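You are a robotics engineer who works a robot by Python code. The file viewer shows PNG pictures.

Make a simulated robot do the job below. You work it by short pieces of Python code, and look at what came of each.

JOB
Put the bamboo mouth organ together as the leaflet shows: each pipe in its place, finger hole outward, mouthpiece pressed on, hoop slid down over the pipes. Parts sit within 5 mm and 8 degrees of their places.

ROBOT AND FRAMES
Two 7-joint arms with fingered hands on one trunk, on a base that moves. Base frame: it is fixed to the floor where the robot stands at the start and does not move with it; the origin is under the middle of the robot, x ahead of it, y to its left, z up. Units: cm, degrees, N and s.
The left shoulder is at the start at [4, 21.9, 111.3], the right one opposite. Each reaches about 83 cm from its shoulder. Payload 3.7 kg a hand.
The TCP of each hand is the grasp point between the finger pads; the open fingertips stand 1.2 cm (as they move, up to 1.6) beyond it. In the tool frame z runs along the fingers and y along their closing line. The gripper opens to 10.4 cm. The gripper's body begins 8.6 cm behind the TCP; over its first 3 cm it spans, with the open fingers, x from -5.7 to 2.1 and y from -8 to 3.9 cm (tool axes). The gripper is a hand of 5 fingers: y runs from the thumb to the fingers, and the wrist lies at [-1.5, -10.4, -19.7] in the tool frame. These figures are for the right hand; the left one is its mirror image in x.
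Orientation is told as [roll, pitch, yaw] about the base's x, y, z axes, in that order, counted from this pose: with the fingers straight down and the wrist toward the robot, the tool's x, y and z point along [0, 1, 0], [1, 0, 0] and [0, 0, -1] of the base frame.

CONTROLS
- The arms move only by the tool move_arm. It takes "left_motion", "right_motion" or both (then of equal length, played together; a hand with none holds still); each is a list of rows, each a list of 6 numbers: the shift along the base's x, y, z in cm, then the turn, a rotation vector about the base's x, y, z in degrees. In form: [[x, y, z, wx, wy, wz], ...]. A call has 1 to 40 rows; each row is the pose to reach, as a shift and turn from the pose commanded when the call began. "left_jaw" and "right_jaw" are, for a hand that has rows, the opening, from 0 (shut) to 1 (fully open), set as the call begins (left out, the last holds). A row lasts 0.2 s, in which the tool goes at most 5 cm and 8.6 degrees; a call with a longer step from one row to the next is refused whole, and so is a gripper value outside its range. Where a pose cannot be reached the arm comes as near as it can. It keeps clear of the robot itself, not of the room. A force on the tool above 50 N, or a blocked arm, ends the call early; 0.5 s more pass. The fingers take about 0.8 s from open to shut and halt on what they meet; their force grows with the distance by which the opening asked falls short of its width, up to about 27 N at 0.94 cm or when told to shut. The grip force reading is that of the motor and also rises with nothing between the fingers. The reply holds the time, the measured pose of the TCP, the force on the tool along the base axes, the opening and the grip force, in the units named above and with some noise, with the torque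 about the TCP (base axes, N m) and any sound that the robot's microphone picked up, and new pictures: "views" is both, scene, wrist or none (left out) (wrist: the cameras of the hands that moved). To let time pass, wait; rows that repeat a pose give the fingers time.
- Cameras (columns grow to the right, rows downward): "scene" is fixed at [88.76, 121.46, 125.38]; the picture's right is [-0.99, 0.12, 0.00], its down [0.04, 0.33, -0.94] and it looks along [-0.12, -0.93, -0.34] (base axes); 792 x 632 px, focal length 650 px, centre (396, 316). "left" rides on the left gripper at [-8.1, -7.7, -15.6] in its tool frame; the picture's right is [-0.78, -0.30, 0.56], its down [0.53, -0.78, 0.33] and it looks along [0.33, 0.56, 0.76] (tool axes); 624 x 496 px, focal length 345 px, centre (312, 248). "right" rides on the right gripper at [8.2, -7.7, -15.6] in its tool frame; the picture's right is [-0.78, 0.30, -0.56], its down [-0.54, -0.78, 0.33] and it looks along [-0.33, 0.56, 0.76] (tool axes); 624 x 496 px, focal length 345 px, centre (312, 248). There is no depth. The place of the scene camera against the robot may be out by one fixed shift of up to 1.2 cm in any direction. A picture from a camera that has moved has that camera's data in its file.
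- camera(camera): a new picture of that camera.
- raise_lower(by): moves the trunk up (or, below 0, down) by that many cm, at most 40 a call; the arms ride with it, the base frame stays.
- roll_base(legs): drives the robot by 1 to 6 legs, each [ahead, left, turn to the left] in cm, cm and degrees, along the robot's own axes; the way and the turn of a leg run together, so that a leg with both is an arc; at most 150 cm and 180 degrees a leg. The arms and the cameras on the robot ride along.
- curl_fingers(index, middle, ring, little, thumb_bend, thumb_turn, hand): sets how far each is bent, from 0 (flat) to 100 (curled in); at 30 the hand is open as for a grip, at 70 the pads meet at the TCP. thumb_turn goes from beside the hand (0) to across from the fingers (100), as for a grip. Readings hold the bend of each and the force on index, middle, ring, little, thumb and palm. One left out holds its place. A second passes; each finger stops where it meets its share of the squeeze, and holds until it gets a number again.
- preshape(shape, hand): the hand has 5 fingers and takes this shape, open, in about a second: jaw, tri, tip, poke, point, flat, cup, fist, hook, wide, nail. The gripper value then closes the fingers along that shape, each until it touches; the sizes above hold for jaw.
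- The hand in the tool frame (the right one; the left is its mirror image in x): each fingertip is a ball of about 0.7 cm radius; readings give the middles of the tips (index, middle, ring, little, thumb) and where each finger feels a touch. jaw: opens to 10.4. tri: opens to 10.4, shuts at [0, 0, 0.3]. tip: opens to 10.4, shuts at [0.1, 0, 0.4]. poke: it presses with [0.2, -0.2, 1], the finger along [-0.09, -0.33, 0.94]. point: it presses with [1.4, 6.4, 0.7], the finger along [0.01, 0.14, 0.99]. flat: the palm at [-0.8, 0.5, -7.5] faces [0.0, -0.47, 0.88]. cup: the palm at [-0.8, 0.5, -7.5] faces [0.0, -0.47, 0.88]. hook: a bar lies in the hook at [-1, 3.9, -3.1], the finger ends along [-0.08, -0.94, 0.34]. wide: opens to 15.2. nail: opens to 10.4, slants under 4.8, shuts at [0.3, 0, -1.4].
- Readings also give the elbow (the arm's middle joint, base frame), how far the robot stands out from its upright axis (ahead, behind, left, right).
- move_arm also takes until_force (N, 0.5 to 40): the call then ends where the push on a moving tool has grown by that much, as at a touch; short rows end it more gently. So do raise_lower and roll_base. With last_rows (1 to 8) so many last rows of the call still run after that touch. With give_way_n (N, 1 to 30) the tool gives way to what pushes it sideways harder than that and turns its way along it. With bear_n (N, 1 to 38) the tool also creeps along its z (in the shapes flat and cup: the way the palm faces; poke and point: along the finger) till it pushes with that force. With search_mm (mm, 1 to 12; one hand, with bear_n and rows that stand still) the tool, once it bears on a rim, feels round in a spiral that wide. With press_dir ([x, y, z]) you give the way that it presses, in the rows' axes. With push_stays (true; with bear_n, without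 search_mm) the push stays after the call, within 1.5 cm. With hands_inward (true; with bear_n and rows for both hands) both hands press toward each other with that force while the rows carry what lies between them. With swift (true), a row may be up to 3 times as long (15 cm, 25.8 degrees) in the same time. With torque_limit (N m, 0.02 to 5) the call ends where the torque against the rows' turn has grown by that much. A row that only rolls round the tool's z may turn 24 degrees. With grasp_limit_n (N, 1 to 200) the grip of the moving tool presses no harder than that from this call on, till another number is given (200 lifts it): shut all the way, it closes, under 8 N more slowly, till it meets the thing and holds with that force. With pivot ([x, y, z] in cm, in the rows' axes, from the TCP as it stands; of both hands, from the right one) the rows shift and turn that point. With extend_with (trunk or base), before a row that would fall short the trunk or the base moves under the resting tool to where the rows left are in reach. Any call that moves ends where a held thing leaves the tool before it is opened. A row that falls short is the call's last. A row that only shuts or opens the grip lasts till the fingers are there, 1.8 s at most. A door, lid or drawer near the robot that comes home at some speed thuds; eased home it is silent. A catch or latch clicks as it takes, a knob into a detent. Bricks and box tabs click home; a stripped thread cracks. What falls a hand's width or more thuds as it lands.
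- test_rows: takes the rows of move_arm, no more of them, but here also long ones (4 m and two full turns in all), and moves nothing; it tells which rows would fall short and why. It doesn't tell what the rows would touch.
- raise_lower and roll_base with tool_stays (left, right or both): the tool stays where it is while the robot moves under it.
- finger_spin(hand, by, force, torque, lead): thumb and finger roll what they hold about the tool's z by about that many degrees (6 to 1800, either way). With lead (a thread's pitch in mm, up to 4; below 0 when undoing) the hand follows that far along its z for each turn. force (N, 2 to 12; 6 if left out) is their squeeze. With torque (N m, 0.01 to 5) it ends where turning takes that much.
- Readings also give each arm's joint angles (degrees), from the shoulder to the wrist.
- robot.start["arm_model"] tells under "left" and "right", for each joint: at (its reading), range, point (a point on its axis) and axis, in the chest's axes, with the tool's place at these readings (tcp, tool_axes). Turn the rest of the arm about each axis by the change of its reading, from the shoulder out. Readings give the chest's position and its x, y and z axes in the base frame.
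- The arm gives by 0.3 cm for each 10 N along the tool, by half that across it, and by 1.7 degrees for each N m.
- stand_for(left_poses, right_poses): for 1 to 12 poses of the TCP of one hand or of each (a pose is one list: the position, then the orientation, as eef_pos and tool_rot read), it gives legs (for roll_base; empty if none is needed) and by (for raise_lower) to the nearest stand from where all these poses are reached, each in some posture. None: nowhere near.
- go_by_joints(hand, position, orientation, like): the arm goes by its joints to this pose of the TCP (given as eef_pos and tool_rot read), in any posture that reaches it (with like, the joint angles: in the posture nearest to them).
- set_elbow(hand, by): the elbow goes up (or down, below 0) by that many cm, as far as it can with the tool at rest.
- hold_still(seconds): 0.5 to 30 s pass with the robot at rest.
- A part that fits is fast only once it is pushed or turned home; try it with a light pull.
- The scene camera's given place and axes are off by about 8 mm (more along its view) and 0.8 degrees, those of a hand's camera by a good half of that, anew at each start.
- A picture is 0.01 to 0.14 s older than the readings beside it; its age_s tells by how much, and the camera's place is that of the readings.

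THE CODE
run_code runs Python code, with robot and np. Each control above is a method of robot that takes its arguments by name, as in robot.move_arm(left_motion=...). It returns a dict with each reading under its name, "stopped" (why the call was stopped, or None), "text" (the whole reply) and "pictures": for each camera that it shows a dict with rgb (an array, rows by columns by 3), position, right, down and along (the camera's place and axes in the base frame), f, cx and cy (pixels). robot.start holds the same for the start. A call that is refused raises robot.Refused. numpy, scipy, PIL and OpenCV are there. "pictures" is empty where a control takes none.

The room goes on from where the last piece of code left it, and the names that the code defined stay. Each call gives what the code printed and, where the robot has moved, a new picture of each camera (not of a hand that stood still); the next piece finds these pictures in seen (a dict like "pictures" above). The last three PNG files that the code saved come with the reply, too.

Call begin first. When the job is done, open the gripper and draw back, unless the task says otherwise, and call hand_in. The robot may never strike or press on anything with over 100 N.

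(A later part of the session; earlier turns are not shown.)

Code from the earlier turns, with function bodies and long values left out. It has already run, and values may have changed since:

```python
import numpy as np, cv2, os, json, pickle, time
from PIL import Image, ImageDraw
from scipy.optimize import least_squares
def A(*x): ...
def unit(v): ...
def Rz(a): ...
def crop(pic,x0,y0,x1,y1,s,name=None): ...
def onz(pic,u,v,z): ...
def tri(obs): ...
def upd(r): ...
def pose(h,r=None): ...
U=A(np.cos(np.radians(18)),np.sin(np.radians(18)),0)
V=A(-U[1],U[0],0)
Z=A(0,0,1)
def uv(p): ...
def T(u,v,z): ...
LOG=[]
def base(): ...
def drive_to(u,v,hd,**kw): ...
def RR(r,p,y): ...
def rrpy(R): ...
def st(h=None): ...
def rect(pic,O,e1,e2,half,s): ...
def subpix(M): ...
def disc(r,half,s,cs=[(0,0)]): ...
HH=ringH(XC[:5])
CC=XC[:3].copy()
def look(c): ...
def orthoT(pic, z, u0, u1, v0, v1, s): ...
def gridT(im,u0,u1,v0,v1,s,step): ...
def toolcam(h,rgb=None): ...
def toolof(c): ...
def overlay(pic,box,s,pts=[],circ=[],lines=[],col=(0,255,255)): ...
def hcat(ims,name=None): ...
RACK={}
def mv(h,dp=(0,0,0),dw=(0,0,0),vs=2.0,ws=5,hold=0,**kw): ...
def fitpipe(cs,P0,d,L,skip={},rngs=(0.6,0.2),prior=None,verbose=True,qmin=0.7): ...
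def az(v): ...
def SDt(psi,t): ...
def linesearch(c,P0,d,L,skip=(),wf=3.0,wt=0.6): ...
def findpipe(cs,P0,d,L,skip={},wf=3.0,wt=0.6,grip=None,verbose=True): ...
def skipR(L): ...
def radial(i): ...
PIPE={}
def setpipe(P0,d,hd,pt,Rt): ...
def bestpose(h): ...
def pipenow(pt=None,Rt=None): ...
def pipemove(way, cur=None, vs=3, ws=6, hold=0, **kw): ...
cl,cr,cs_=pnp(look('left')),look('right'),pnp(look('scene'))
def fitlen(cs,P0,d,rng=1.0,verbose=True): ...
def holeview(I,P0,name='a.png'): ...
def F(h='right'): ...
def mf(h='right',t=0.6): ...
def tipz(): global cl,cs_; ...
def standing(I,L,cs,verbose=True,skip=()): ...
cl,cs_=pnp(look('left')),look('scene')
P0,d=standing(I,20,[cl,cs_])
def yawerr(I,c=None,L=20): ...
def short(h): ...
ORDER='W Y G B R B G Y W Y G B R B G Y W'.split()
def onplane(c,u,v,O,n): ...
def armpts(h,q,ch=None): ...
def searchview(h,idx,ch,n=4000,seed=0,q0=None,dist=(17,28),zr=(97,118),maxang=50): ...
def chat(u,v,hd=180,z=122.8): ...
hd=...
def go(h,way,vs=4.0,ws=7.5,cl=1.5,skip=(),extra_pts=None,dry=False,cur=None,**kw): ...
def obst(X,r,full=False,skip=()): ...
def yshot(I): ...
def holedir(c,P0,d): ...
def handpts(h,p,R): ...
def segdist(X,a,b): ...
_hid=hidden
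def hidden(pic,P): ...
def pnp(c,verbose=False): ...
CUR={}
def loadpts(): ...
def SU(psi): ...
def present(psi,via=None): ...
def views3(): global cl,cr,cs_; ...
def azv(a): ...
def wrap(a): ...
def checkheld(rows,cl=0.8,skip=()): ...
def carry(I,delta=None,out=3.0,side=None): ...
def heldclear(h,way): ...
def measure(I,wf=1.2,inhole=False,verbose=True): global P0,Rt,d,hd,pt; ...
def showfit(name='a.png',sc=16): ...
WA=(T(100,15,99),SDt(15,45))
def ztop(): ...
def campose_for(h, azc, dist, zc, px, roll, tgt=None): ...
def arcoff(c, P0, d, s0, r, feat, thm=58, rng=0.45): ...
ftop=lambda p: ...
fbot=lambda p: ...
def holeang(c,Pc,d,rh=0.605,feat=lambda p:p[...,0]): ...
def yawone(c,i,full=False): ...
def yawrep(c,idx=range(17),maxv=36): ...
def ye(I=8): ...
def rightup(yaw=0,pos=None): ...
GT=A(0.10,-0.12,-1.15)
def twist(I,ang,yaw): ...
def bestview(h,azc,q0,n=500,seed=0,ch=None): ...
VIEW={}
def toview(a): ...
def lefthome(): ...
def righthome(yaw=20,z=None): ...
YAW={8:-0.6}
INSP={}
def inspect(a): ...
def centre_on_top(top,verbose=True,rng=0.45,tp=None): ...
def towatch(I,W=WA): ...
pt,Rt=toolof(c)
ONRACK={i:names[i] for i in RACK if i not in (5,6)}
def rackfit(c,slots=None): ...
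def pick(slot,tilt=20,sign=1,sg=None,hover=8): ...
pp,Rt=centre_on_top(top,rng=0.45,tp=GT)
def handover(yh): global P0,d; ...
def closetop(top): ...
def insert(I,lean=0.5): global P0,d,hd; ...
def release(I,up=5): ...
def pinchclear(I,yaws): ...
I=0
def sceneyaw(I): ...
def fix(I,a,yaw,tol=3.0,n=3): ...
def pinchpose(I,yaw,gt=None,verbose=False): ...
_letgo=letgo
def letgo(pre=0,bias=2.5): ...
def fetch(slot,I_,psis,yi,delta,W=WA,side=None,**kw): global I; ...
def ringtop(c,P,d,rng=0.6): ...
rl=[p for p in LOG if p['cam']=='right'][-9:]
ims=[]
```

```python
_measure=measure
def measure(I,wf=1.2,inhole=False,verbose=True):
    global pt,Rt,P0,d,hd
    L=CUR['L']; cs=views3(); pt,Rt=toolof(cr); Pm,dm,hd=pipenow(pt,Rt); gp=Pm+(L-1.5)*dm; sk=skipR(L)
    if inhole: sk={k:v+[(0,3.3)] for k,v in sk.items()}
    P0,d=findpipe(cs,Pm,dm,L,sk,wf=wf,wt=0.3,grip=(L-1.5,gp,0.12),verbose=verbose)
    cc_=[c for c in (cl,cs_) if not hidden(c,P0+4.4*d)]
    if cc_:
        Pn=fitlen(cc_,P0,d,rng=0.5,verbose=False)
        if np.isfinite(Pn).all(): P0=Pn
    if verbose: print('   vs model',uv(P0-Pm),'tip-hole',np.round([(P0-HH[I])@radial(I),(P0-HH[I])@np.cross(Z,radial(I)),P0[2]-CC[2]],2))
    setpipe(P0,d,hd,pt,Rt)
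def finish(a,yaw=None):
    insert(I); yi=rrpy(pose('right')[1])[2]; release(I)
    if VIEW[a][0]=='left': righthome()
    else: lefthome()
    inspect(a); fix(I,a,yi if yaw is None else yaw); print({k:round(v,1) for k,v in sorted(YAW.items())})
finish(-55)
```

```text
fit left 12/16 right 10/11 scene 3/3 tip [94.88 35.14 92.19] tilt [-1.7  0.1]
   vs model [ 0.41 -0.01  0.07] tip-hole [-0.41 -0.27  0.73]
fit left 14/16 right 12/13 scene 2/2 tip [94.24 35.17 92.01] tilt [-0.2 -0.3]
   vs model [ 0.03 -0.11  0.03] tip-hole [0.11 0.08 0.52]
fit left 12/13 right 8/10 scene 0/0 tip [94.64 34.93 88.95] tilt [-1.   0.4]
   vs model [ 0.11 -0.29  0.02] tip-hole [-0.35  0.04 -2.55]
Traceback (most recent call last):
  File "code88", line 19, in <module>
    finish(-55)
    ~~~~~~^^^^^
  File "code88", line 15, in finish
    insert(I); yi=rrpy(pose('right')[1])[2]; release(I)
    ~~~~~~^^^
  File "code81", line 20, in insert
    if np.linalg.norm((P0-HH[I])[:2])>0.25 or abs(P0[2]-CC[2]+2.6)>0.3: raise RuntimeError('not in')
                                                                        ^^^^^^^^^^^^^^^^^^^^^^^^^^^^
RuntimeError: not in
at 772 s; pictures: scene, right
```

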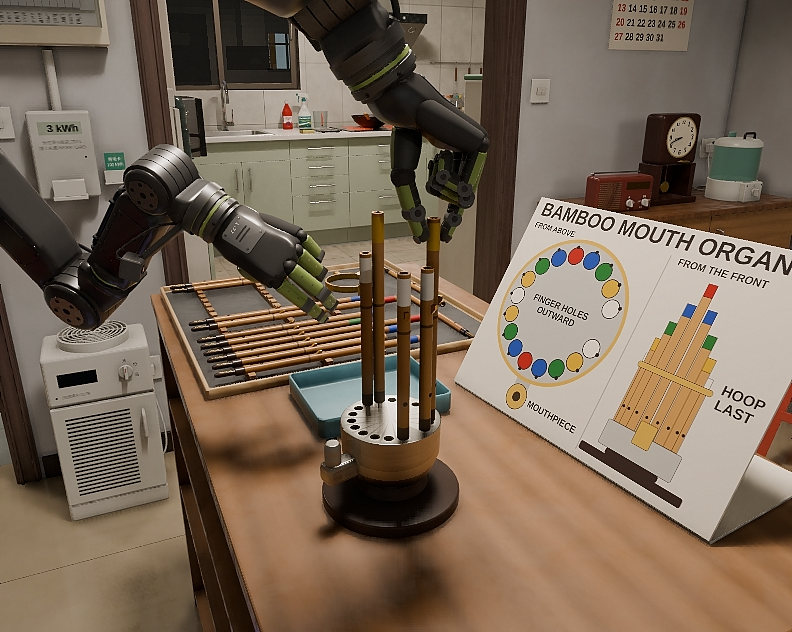

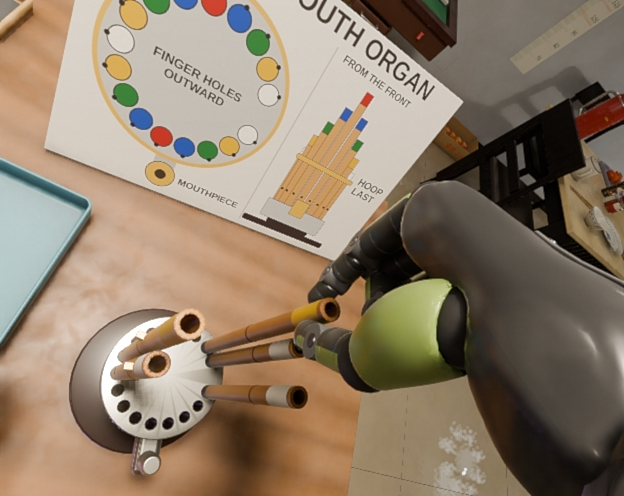

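```python
def fitaxis(obs,P0,d,prior=None,sp=1.0,sd=0.1):
    e1=unit(np.cross(d,[0.3,0.9,0.1])); e2=np.cross(d,e1); cnt={}
    for o in obs: cnt[o['cam']]=cnt.get(o['cam'],0)+1
    def mk(x): return P0+x[0]*e1+x[1]*e2, unit(d+x[2]*e1+x[3]*e2)
    def f(x):
        P,dd=mk(x); r=[]
        for o in obs:
            e=((P+dd*o['s']-o['P'])@o['n'])/0.05; e=np.sign(e)*np.sqrt(np.log1p((e/1.5)**2))*1.5
            r.append(e*min(1,np.sqrt(3/cnt[o['cam']]))*(1.5 if o['cam']=='scene' else 1))
        return np.r_[r,x[:2]/sp,x[2:]/sd,prior(P,dd) if prior else []]
    def f0(x):
        P,dd=mk(x); return np.r_[[((P+dd*o['s']-o['P'])@o['n'])/0.1 for o in obs],x[:2]/sp,x[2:]/sd,prior(P,dd) if prior else []]
    x=least_squares(f0,np.zeros(4),loss='soft_l1',f_scale=0.5).x
    so=least_squares(f,x); P,dd=mk(so.x)
    return P,dd,np.array([(P+dd*o['s']-o['P'])@o['n'] for o in obs])
def findpipe(cs,P0,d,L,skip={},wf=3.0,wt=0.6,grip=None,verbose=True,foot=None):
    pr=[g for g in (grip,foot) if g is not None]
    prior=(lambda P,dd:np.concatenate([np.cross(P+dd*gs-gp,dd)/sg for gs,gp,sg in pr])) if pr else None
    if wf>0.45:
        obs=sum([linesearch(c,P0,d,L,skip.get(c['cam'],()),wf,wt) for c in cs],[])
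        P0,d,res=fitaxis(obs,P0,d,prior=prior,sp=3,sd=0.2)
    return fitpipe(cs,P0,d,L,skip,rngs=(0.3,0.2),prior=prior,verbose=verbose)
def measure(I,wf=1.2,inhole=False,verbose=True):
    global pt,Rt,P0,d,hd
    L=CUR['L']; cs=views3(); pt,Rt=toolof(cr); Pm,dm,hd=pipenow(pt,Rt); gp=Pm+(L-1.5)*dm; sk=skipR(L)
    if inhole: sk={k:v+[(0,3.3)] for k,v in sk.items()}
    P0,d=findpipe(cs,Pm,dm,L,sk,wf=wf,wt=0.3,grip=(L-1.5,gp,0.1),verbose=verbose,foot=(0,Pm,0.5 if wf>1 else 0.12))
    cc_=[c for c in (cl,cs_) if not hidden(c,P0+4.4*d)]
    if cc_:
        Pn=fitlen(cc_,P0,d,rng=0.5,verbose=False)
        if np.isfinite(Pn).all(): P0=Pn
    if verbose: print('   vs model',uv(P0-Pm),'tip-hole',np.round([(P0-HH[I])@radial(I),(P0-HH[I])@np.cross(Z,radial(I)),P0[2]-CC[2]],2))
    setpipe(P0,d,hd,pt,Rt)
L=24; cs=views3(); pt,Rt=toolof(cr); Pm,dm,hd=pipenow(pt,Rt); gp=Pm+(L-1.5)*dm
P0,d=findpipe(cs,Pm,dm,L,{k:v+[(0,3.3)] for k,v in skipR(L).items()},wf=0.3,grip=(L-1.5,gp,0.1),foot=(2.0,HH[I]-0.5*Z,0.04)); print(uv(P0+(L-1.5)*d-HH[I]))
top=P0+(L-1.5)*d; mv('right',(HH[I]-top)*A(1,1,0)+Z*(CC[2]-3.03-P0[2]),vs=0.15,hold=1); print('seat',mf())
yi=rrpy(pose('right')[1])[2]; release(I); lefthome(); inspect(-55); fix(I,-55,yi); print(YAW)
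crop(INSP[-55],0,160,400,496,1.3).save('a.png')
```

```text
fit left 12/13 right 9/9 scene 0/0 tip [94.41 35.18 88.97] tilt [-0.4 -0.2]
[-0.12 -0.08 19.94]
seat [-0.44  0.21  2.04]
  yaw right pipe 15: +1.1 (view -25 q 0.57 s 7.02) [-0.02 -0.   -0.02]
  yaw right pipe 16: -2.3 (view 0 q 0.64 s 7.04) [-0.03 -0.02 -0.02]
{8: -2.1811072127131865, 16: -2.3131974035892995, 9: -1.5893072402100756, 0: -1.4171593626857089, 15: 1.0668223907672996}
at 786 s; pictures: scene, right, left, a.png
```

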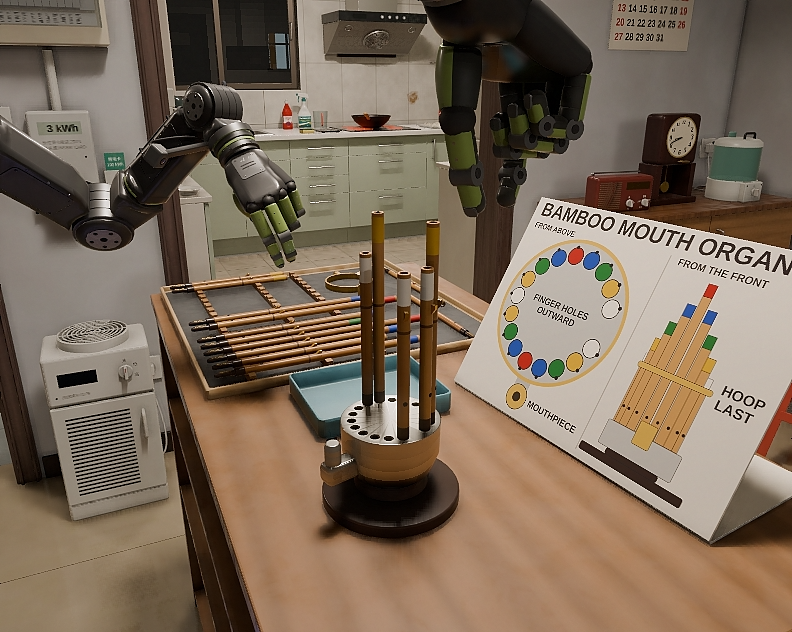

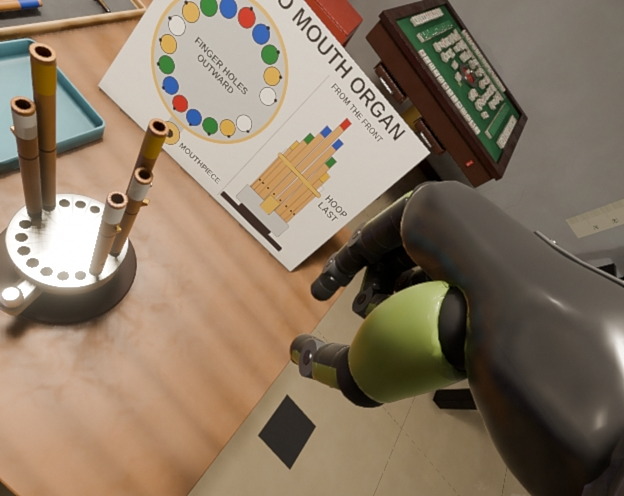

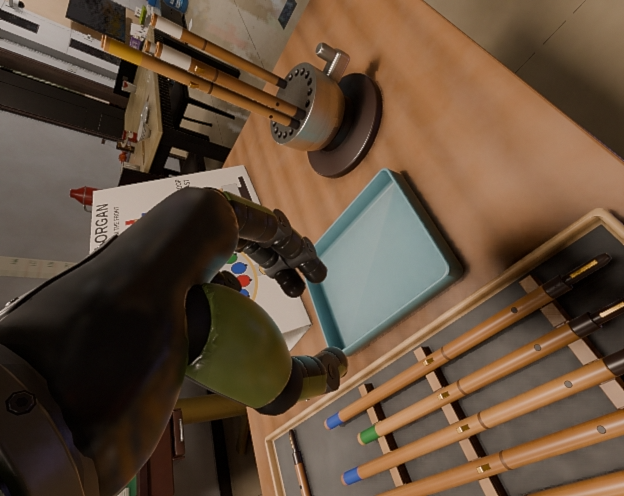

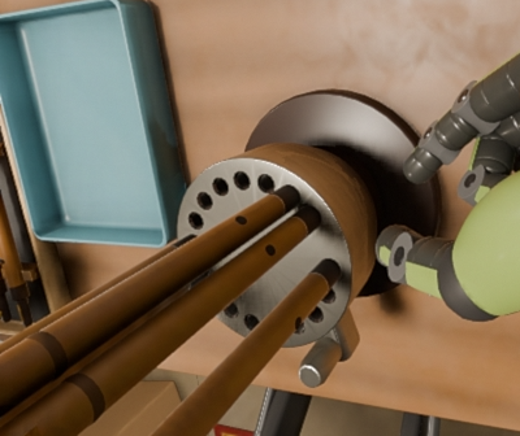

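```python
for i in (0,1): RACK[i]=(RACK[i][0]-0.15*V,RACK[i][1])
fetch(1,1,(0,-10),70,85)
```

```text
pinch clearance [(55, 1.8), (70, 2.2), (85, 2.0)]
pick off [-0.74  0.12  3.04] dz 0.02 own 0.07 n 6/5
pick off [ 0.11 -0.05  0.64] dz 0.03 own 0.07 n 4/5
left op 1.05 gf 9.1 ff [3.6, 4.2, 7.6] [[-0.89, 1.26, 0.42], [0.94, 1.1, 0.38], [-0.04, -1.07, 0.17]]
left uv [101.29  12.89 103.99] rpy [ 90.   -0.  -90.4] F [ 0.1  0.2 -0.1] op 0.9 q [  -5   -1  -34  126    7  -33 -100] elb [143. -11.  91.]
fit left 5/6 right 6/6 scene 12/12 tip [101.92  12.56  92.71] tilt [-3.3  1.1]
top in tool [-0.17  0.5   4.54] seen [-0.11  0.45  4.54] 0.87 True
pinch [ 0.17 -0.01 -1.15] -> [ 0.1  -0.19 -1.15] op 0.54 gf 5.5 ff [6.2, 6.2] [[0.11, 0.86, 0.42], [0.01, -1.25, 0.27]]
 hole az 170.1 view 13 q 0.65 s 7.01 n 6
fit left 9/9 right 11/13 scene 16/16 tip [101.43  12.73  92.82] tilt [-2.1  0.5]
 hole az 170.1 view 10 q 0.60 s 7.01 n 7
top in tool [ 0.09 -0.11 -1.23]
turn 76 arc 143
right uv [100.72  39.   115.15] rpy [ 0.1 -2.4 64.7] F [-0.1 -0.8 -0.7] op 0.55 q [ 127   71 -114   97  128  -69  -42] elb [131.  60. 130.]
op 0.55 gf 5.8 ff [6.4, 6.6] [[0.11, 0.86, 0.42], [0.01, -1.25, 0.27]]
fit left 0/0 right 10/14 scene 15/16 tip [101.    39.21  92.42] tilt [-0.1 -0.6]
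   vs model [0.18 0.29 0.07] tip-hole [ 3.17 -0.12  0.97]
at 829 s; pictures: scene, right, left, a.png
```

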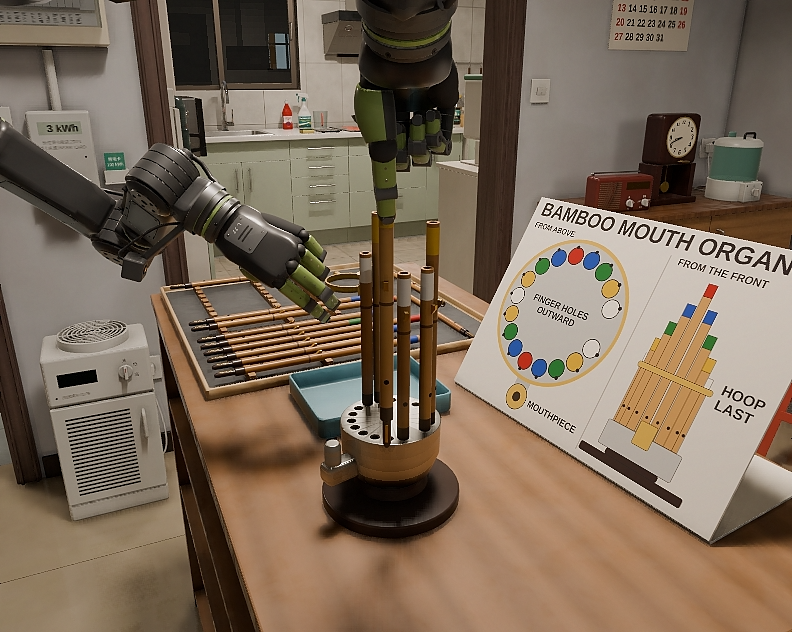

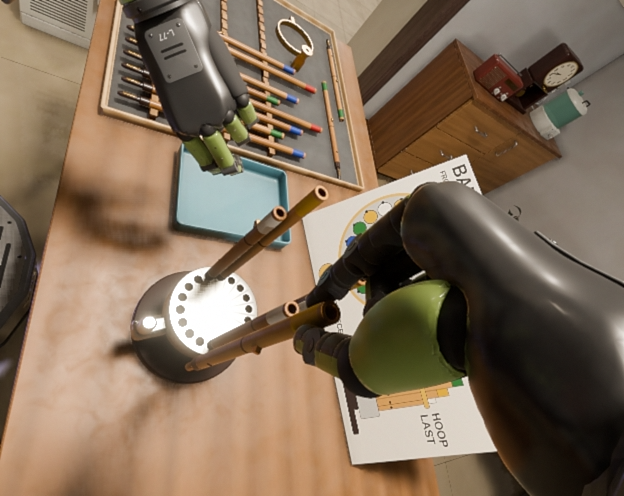

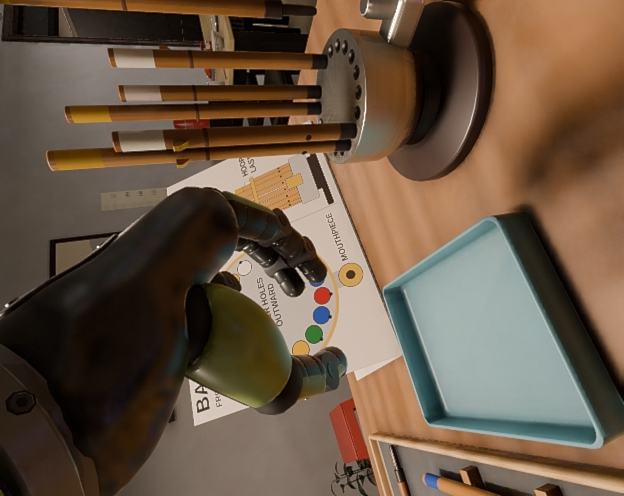

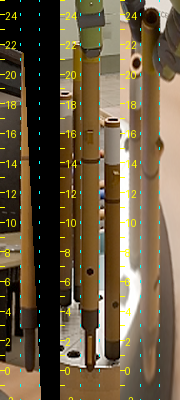

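```python
WA2=(T(102,17,99),SDt(5,45))
heldclear('left',[WA2]); go('left',WA2); measure(I); finish(-100)
```

```text
fit left 14/16 right 9/12 scene 11/16 tip [101.04  39.1   92.49] tilt [-0.2 -0.3]
   vs model [ 0.03 -0.1   0.01] tip-hole [ 3.1  -0.2   0.98]
fit left 13/16 right 13/14 scene 15/16 tip [99.44 36.5  92.22] tilt [ 0.5 -0.1]
   vs model [-0.18 -0.04 -0.03] tip-hole [0.06 0.08 0.67]
fit left 15/16 right 13/13 scene 15/16 tip [99.48 36.41 92.08] tilt [0.5 0. ]
   vs model [-0.02  0.01 -0.04] tip-hole [-0.01  0.    0.52]
fit left 12/13 right 10/11 scene 11/12 tip [99.48 36.45 88.84] tilt [ 0.5 -0.2]
   vs model [-0.04  0.05  0.03] tip-hole [ 0.02  0.03 -2.66]
seat [-0.01 -0.1   0.03]
  yaw right pipe 0: -2.2 (view -5 q 0.64 s 6.94) [-0.02 -0.02 -0.02]
  yaw right pipe 1: -1.0 (view 21 q 0.68 s 6.96) [-0.05 -0.04 -0.04]
{0: -2.2, 1: -1.0, 8: -2.2, 9: -1.6, 15: 1.1, 16: -2.3}
at 851 s; pictures: scene, right, left
```

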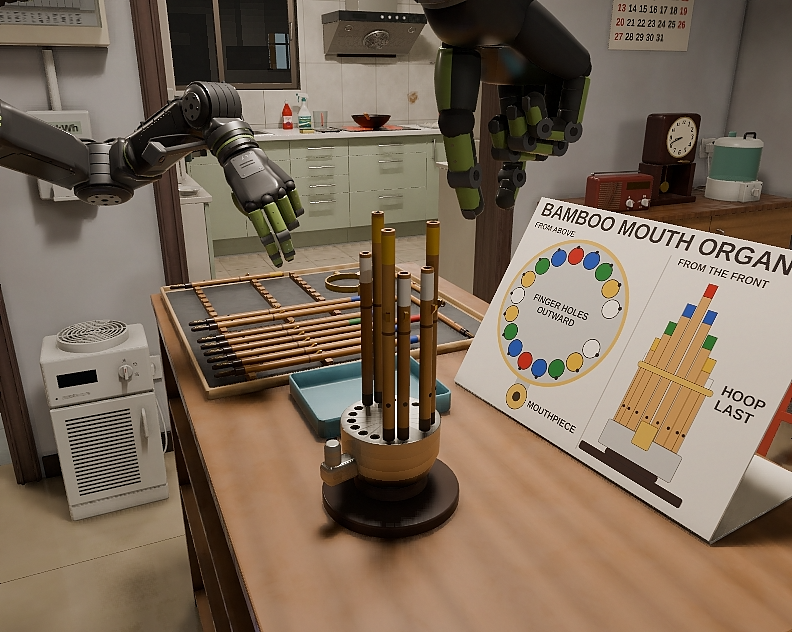

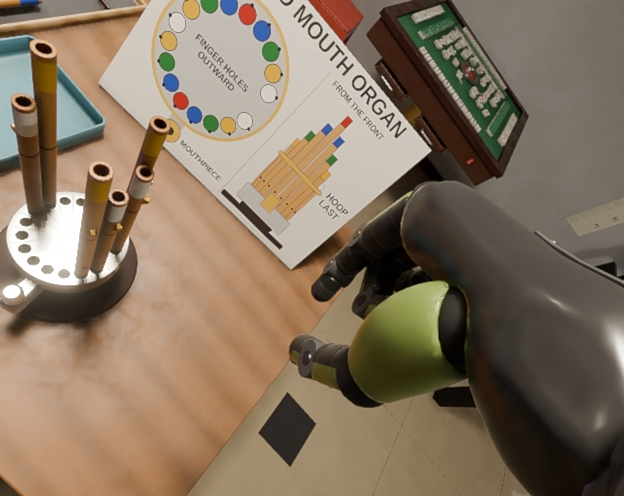

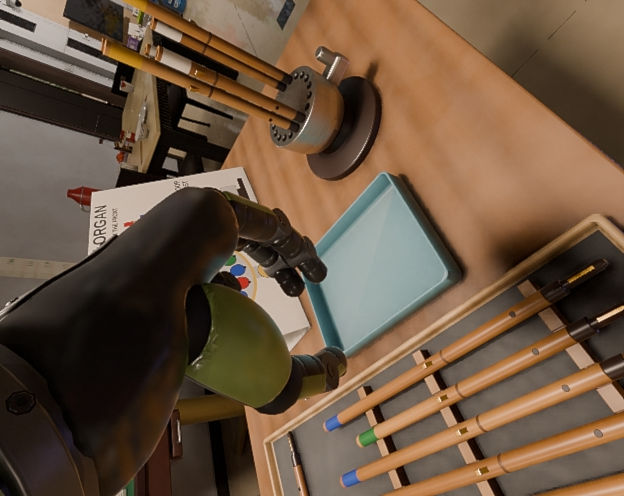

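```python
WA3=(T(100,13.5,99),SDt(8,45))
fetch(0,7,(-45,-55),85,0,W=WA3)
```

```text
pinch clearance [(70, 0.9), (85, 1.4), (100, 1.4)]
pick off [-0.98  0.02  2.97] dz 0.05 own -0.00 n 6/3
pick off [ 0.01 -0.01  0.73] dz 0.15 own -0.00 n 4/3
left op 0.83 gf 9.4 ff [4.4, 3.7, 8.1] [[-0.88, 0.94, 0.42], [0.95, 1.09, 0.35], [-0.05, -1.24, 0.26]]
left uv [101.13  12.95 104.07] rpy [  90.    -0.2 -135.1] F [0.7 0.  0.6] op 0.86 q [  15   14  -21  108   94  -59 -149] elb [132. -20.  94.]
fit left 6/6 right 5/5 scene 12/12 tip [101.    12.82  92.77] tilt [-0.3  0.9]
top in tool [-0.46 -0.36  4.31] seen [-0.4  -0.48  4.31] 0.92 True
pinch [ 0.11 -0.03 -1.15] -> [ 0.06 -0.07 -1.15] op 0.79 gf 5.7 ff [5.8, 5.7] [[0.21, 1.13, 0.4], [0.01, -1.18, 0.39]]
 hole az 106.4 view -5 q 0.57 s 6.97 n 6
fit left 7/8 right 13/14 scene 16/16 tip [101.21  13.11  93.  ] tilt [-0.5  0.4]
 hole az 110.0 view -4 q 0.58 s 6.95 n 7
top in tool [ 0.04 -0.07 -1.17]
turn 18 arc 23
right uv [101.5   26.99 115.35] rpy [-0.4 -0.1 96.4] F [-0.3  0.7  0. ] op 0.86 q [106  53 -91  94 130 -79 -55] elb [122.  55. 129.]
op 0.86 gf 5.9 ff [6.2, 6.1] [[0.15, 1.07, 0.39], [0.08, -1.09, 0.28]]
fit left 16/16 right 13/14 scene 16/16 tip [101.69  26.72  92.51] tilt [-0.2  0.8]
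   vs model [ 0.06 -0.16  0.05] tip-hole [ 3.15 -0.01  1.03]
at 890 s; pictures: scene, right, left, a.png
```

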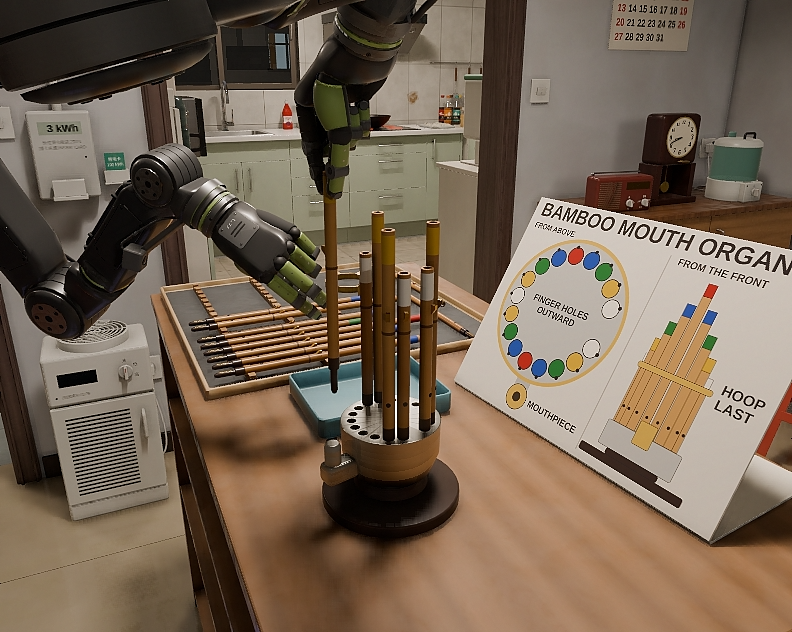

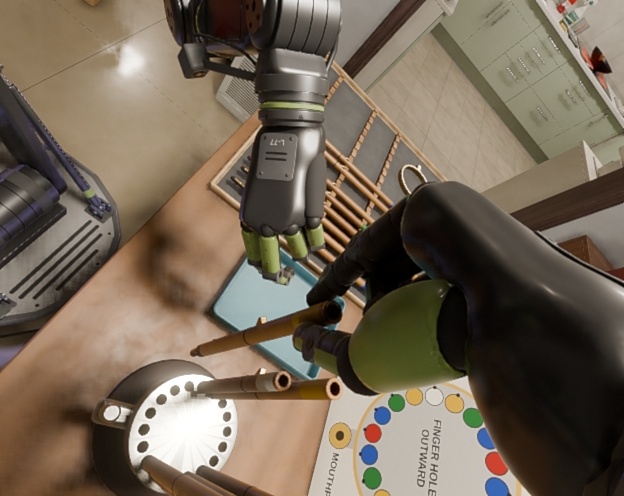

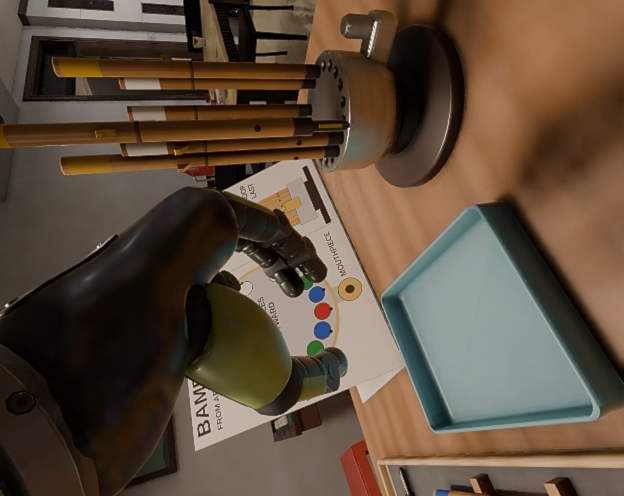

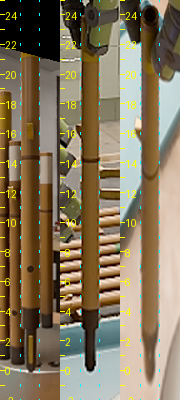

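```python
finish(100)
crop(INSP[100],300,60,624,400,1.3).save('a.png')
```

```text
fit left 12/15 right 12/14 scene 16/16 tip [99.99 29.33 92.05] tilt [0.5 0.2]
   vs model [-0.05  0.04  0.01] tip-hole [0.03 0.03 0.54]
fit left 13/13 right 11/11 scene 13/13 tip [99.82 29.32 88.86] tilt [0.5 0.3]
   vs model [0.02 0.01 0.02] tip-hole [-0.05 -0.12 -2.64]
seat [ 0.   -0.03  1.24]
  yaw left pipe 7: +6.0 (view -30 q 0.54 s 6.92) [-0.    0.01 -0.06]
  yaw left pipe 8: -2.8 (view -5 q 0.63 s 6.96) [ 0.01 -0.02  0.05]
  yaw left pipe 9: -1.0 (view 20 q 0.64 s 6.99) [ 0.   -0.03 -0.04]
twist 7 -7.799231245800047 op 1.12 gf 4.2 ff [3.9, 3.8] [[0.12, 1.16, 0.41], [-0.04, -1.13, 0.28]]
  yaw left pipe 7: -2.2 (view -30 q 0.60 s 6.98) [-0.02 -0.  ]
  yaw left pipe 8: -1.5 (view -4 q 0.65 s 6.98) [ 0.01 -0.01]
  yaw left pipe 9: -1.2 (view 21 q 0.64 s 7.01) [ 0.   -0.03 -0.05]
{0: -2.2, 1: -1.0, 7: -2.2, 8: -1.5, 9: -1.2, 15: 1.1, 16: -2.3}
at 926 s; pictures: scene, right, left, a.png
```

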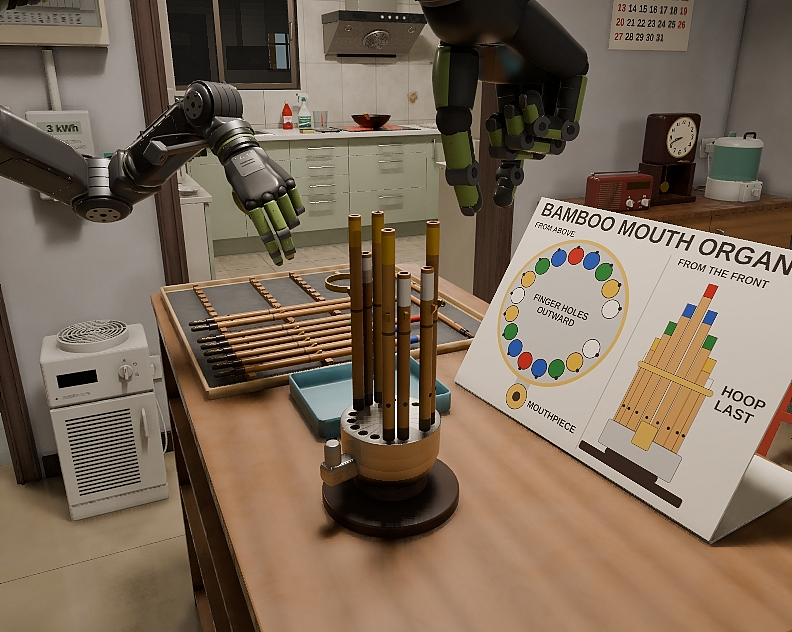

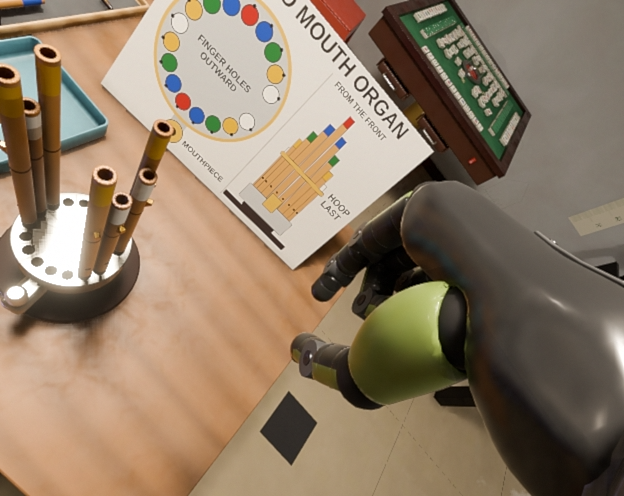

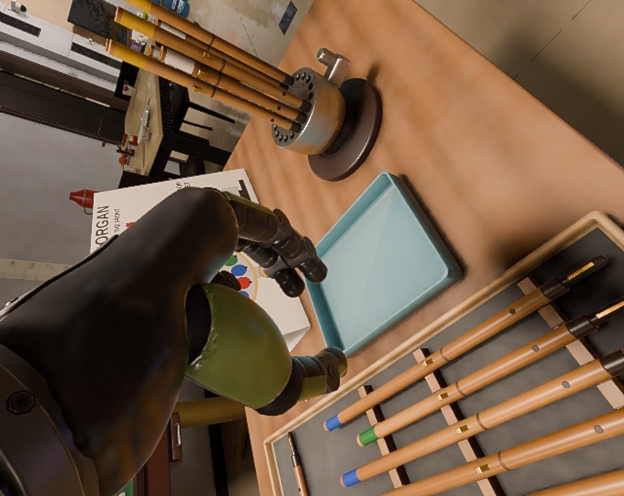

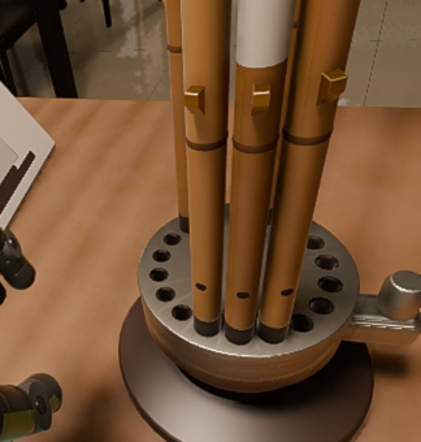

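```python
go('right',(T(108,48,127),RR(0,-10,10)))
go('left',[(T(102,-15,108),RR(0,0,-30)),(T(108,-30,118),RR(0,-10,20))]); st()
drive_to(149.5,-16,180)
drive_to(149.5,-16,130); st()
```

```text
left uv [107.93 -29.78 118.11] rpy [-0.  -9.4 20.3] F [ 0.7  0.3 -0.3] op 3.77 q [ 23  83  11 134  67 -97  56] elb [139. -45. 121.]
right uv [108.24  47.97 127.22] rpy [ -0.1 -10.   10.1] F [ 0.1  0.2 -0.6] op 2.17 q [130  90 -83 115  97 -87  18] elb [140.  62. 125.]
base uv [149.37 -15.66] head-18 -179.7 chest [149.76 -15.99 123.64] -180.01 out [43.5, 28.6, 60.7, 59.8] trunk [-47.4, -0.3]
base uv [149.71 -15.69] head-18 129.8 chest [149.82 -15.89 123.55] 129.87 out [43.5, 28.6, 60.6, 59.9] trunk [-47.4, -0.3]
left uv [ 95.98 -11.24 118.07] rpy [  0.1  -9.6 -30.2] F [-1.4 -0.4  1. ] op 3.77 q [ 23  82  11 134  67 -97  56] elb [105. -45. 121.]
right uv [156.17  37.92 127.29] rpy [ -0.1 -10.  -40.3] F [ 0.   0.7 -0.1] op 2.17 q [130  90 -83 116  97 -87  18] elb [188.  23. 125.]
at 937 s; pictures: scene, right, left
```

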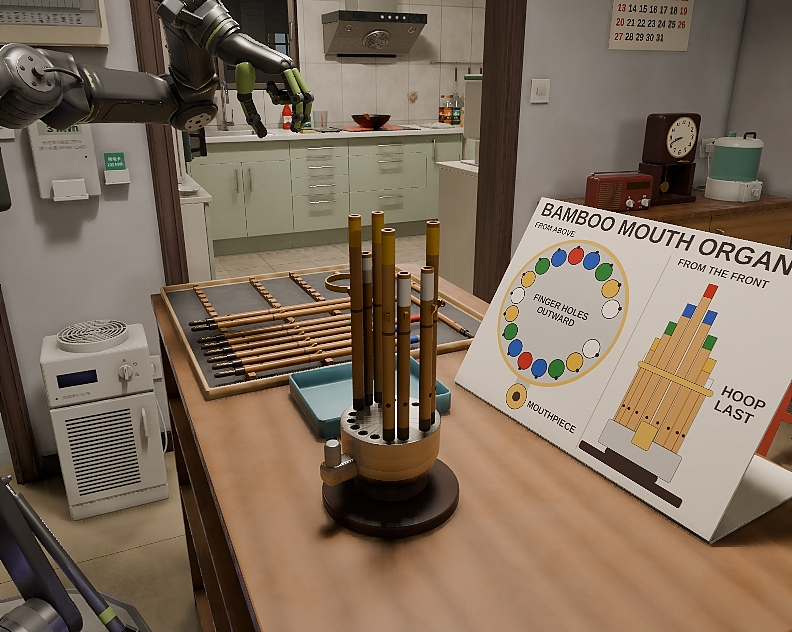

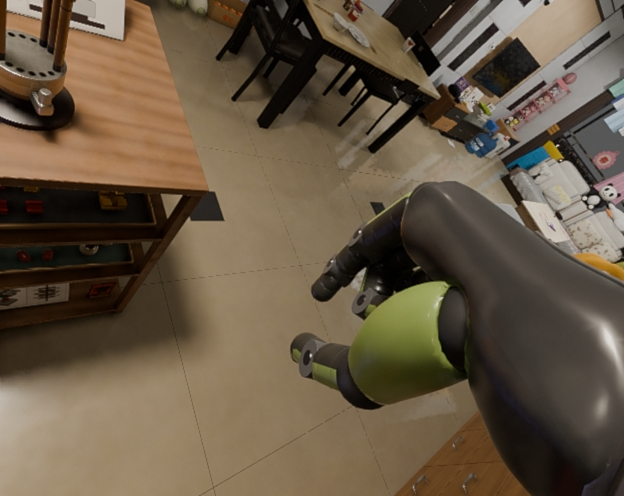

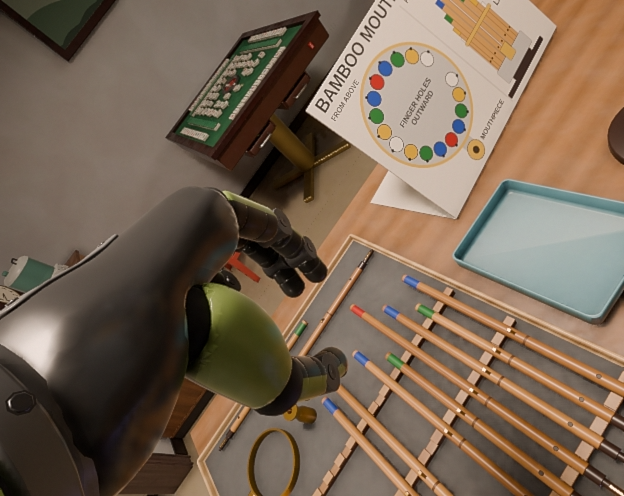

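```python
upd(robot.raise_lower(by=-10)); base()
GV=[]
for tg in [(T(72,-20,96),RR(0,0,0)),(T(70,-38,97),RR(0,10,10)),(T(80,-45,97),RR(0,-10,-30)),(T(73,-30,98),RR(0,5,-45))]:
    try: go('left',tg); GV.append(look('left')); st('left')
    except RuntimeError as e: print(str(e)[:300])
W=Image.new('RGB',(1248,992))
for i,pc in enumerate(GV): W.paste(Image.fromarray(pc['rgb']),(624*(i%2),496*(i//2)))
W.save('a.png')
```

```text
base uv [149.72 -15.69] head-18 129.8 chest [149.96 -15.89 113.83] 129.89 out [43.4, 36.0, 60.5, 59.9] trunk [-37.4, 9.7]
left uv [ 71.89 -19.87  96.09] rpy [-0.1  0.1  0. ] F [ 0.8 -0.4  0.2] op 3.77 q [ 33  68  -7  83  41 -86  41] elb [103. -40. 105.]
left uv [ 69.88 -38.18  97.31] rpy [-0.1 10.1  9.8] F [ 0.  -0.4 -0.9] op 3.8 q [ 18  80  11  59  55 -84  24] elb [104. -44. 110.]
left uv [ 79.97 -45.08  96.55] rpy [  0.3 -10.2 -29.8] F [ 0.3 -0.2  0.2] op 3.8 q [-14  51  81  87  59 -94 -31] elb [113. -47.  96.]
OFF by 0.52 0.3 ["left joints allow a turn about the tool's z of: [10.0, -140.0]"]
left uv [ 73.43 -29.78  98.19] rpy [ -0.3   5.  -45. ] F [0.1 0.  0.7] op 3.8 q [ -2  83  25  66  86 -78 -22] elb [105. -46. 111.]
at 948 s; pictures: scene, right, left, a.png
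```

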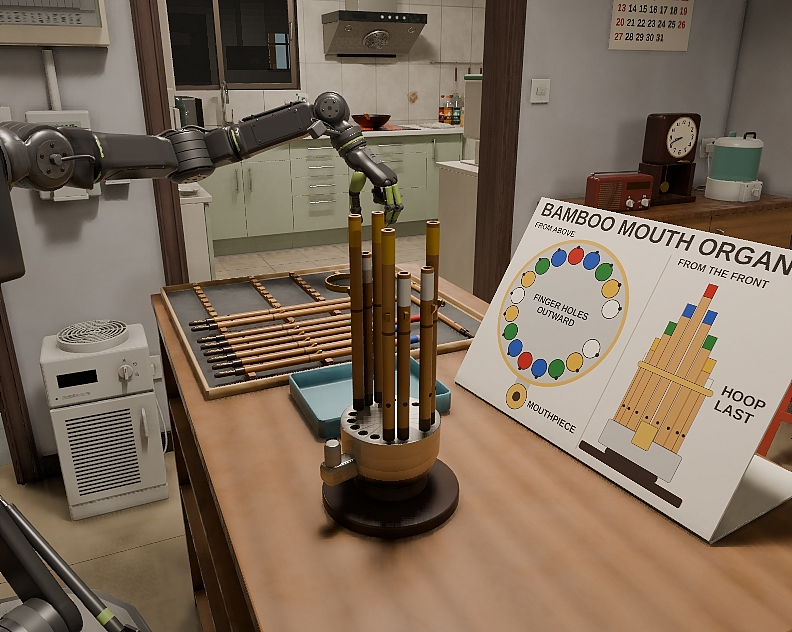

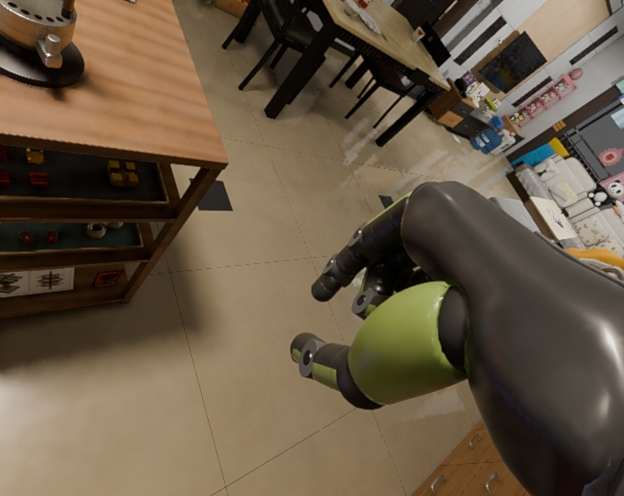

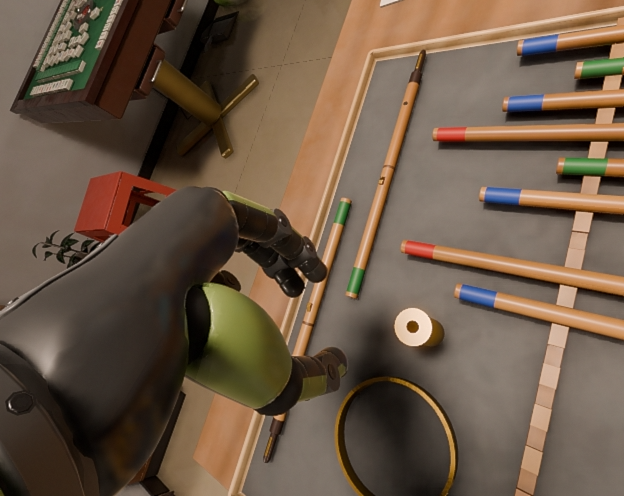

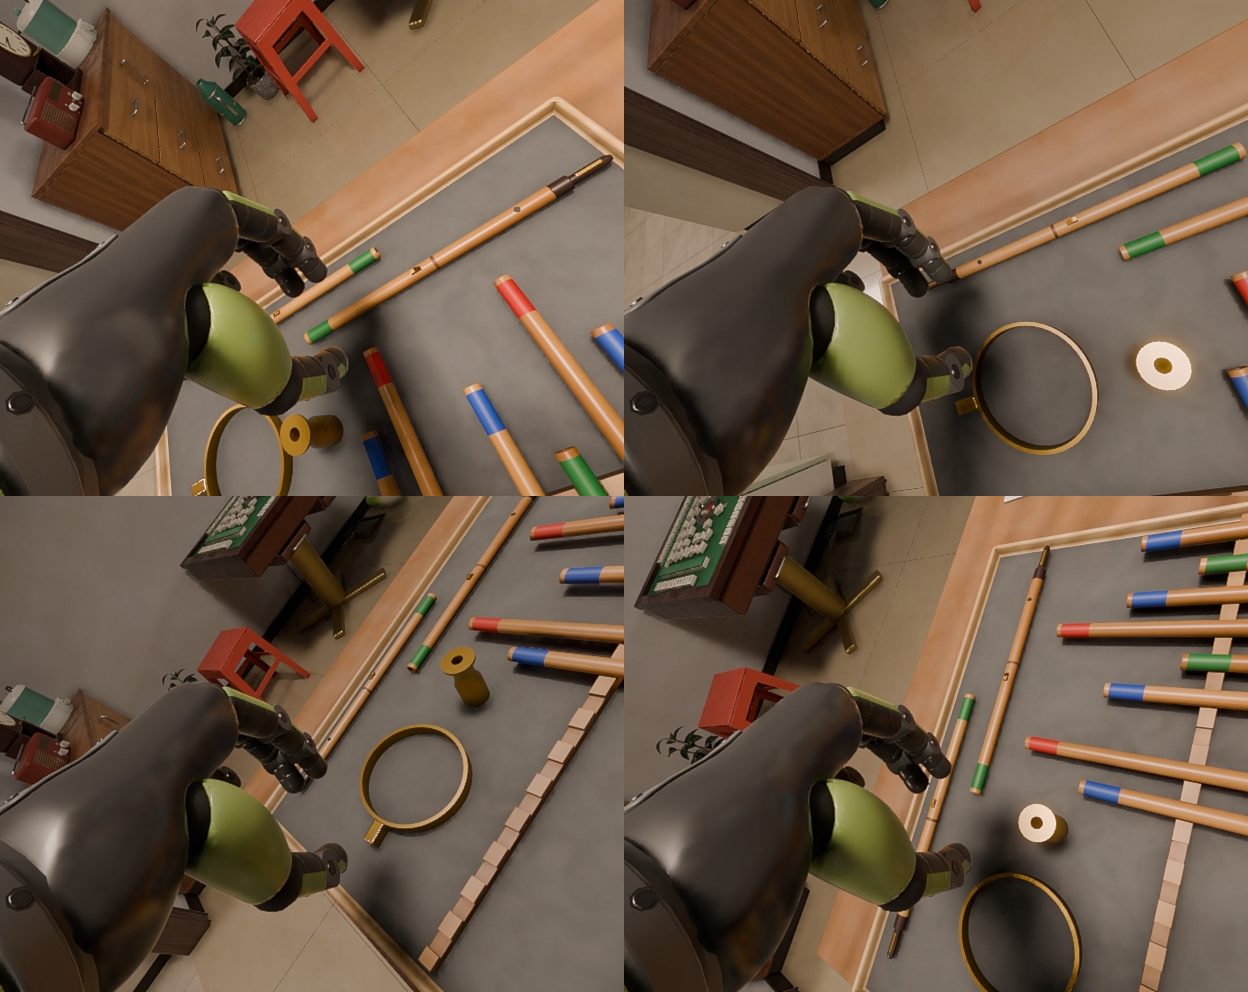

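```python
def t3(*obs):
    p,e=tri(obs); print(uv(p),e); return p
print('Ga tip/top'); a0=t3((GV[0],611,156),(GV[3],423,50)); a1=t3((GV[0],306,339),(GV[1],1120-624,254),(GV[2],411,668-496),(GV[3],352,297))
print('Gb top'); b1=t3((GV[0],380,251),(GV[1],1245-624,149),(GV[2],433,595-496),(GV[3],346,199)); b0=onz(GV[3],266,462,b1[2]); print(uv(b0))
print('mouthpiece top'); MP=t3((GV[0],295,435),(GV[1],1163-624,365),(GV[2],457,660-496),(GV[3],412,326))
print('felt corner'); t3((GV[0],555,113),(GV[3],376,62)); print('rim corner'); t3((GV[0],555,99),(GV[3],370,51))
LOOSE={}
for nm,p0_,p1_ in (('a',a0,a1),('b',b0,b1)):
    P_,d_=fitpipe(GV,p0_,unit(p1_-p0_),28.5,skip=dict(left=[(15,17)]),rngs=(0.6,0.3,0.2),prior=lambda P,dd:[dd[2]/0.003],qmin=1.2); P_=fitlen([c for c in GV if not _hid(c,P_+4.4*d_)],P_,d_); LOOSE[nm]=(P_,d_); print(nm,uv(P_),uv(P_+28.5*d_))
    for c in GV:
        if not _hid(c,P_+7*d_): h2,q,s=holeang(c,P_,d_); print('  roll',round(np.degrees(np.arctan2(h2@U,h2[2]))),round(q,2))
W=hcat([gridT(orthoT(GV[3],83.7,56,86,-52,4,14),56,86,-52,4,14,2)]); W2=gridT(orthoT(GV[1],83.7,56,86,-52,-14,14),56,86,-52,-14,14,2); hcat([W,W2],'a.png')
```

```text
Ga tip/top
[67.17  0.77 83.06] [0.04, 0.04]
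[ 67.71 -27.91  83.41] [0.1, 0.06, 0.03, 0.19]
Gb top
[ 63.5 -17.5  83.1] [0.05, 0.13, 0.04, 0.14]
[ 63.93 -46.33  83.1 ]
mouthpiece top
[ 75.8  -28.72  88.02] [0.02, 0.06, 0.05, 0.0]
felt corner
[60.64  1.2  81.79] [0.07, 0.07]
rim corner
[60.68  1.17 83.7 ] [0.03, 0.03]
fit left 36/58 right 0/0 scene 0/0 tip [67.26  0.77 83.15] tilt [  0.7 -57.3]
len [('left', 0.07, 65), ('left', 0.13, 56)]
a [67.26  0.67 83.15] [ 67.63 -27.82  83.15]
  roll -4 0.39
  roll 4 0.41
  roll 10 0.44
fit left 39/44 right 0/0 scene 0/0 tip [ 63.89 -46.33  83.16] tilt [-0.7 57.3]
len [('left', 0.01, 62), ('left', -0.02, 58)]
b [ 63.89 -46.33  83.16] [ 63.52 -17.83  83.15]
  roll -1 0.47
  roll -2 0.45
at 948 s; pictures: a.png
```

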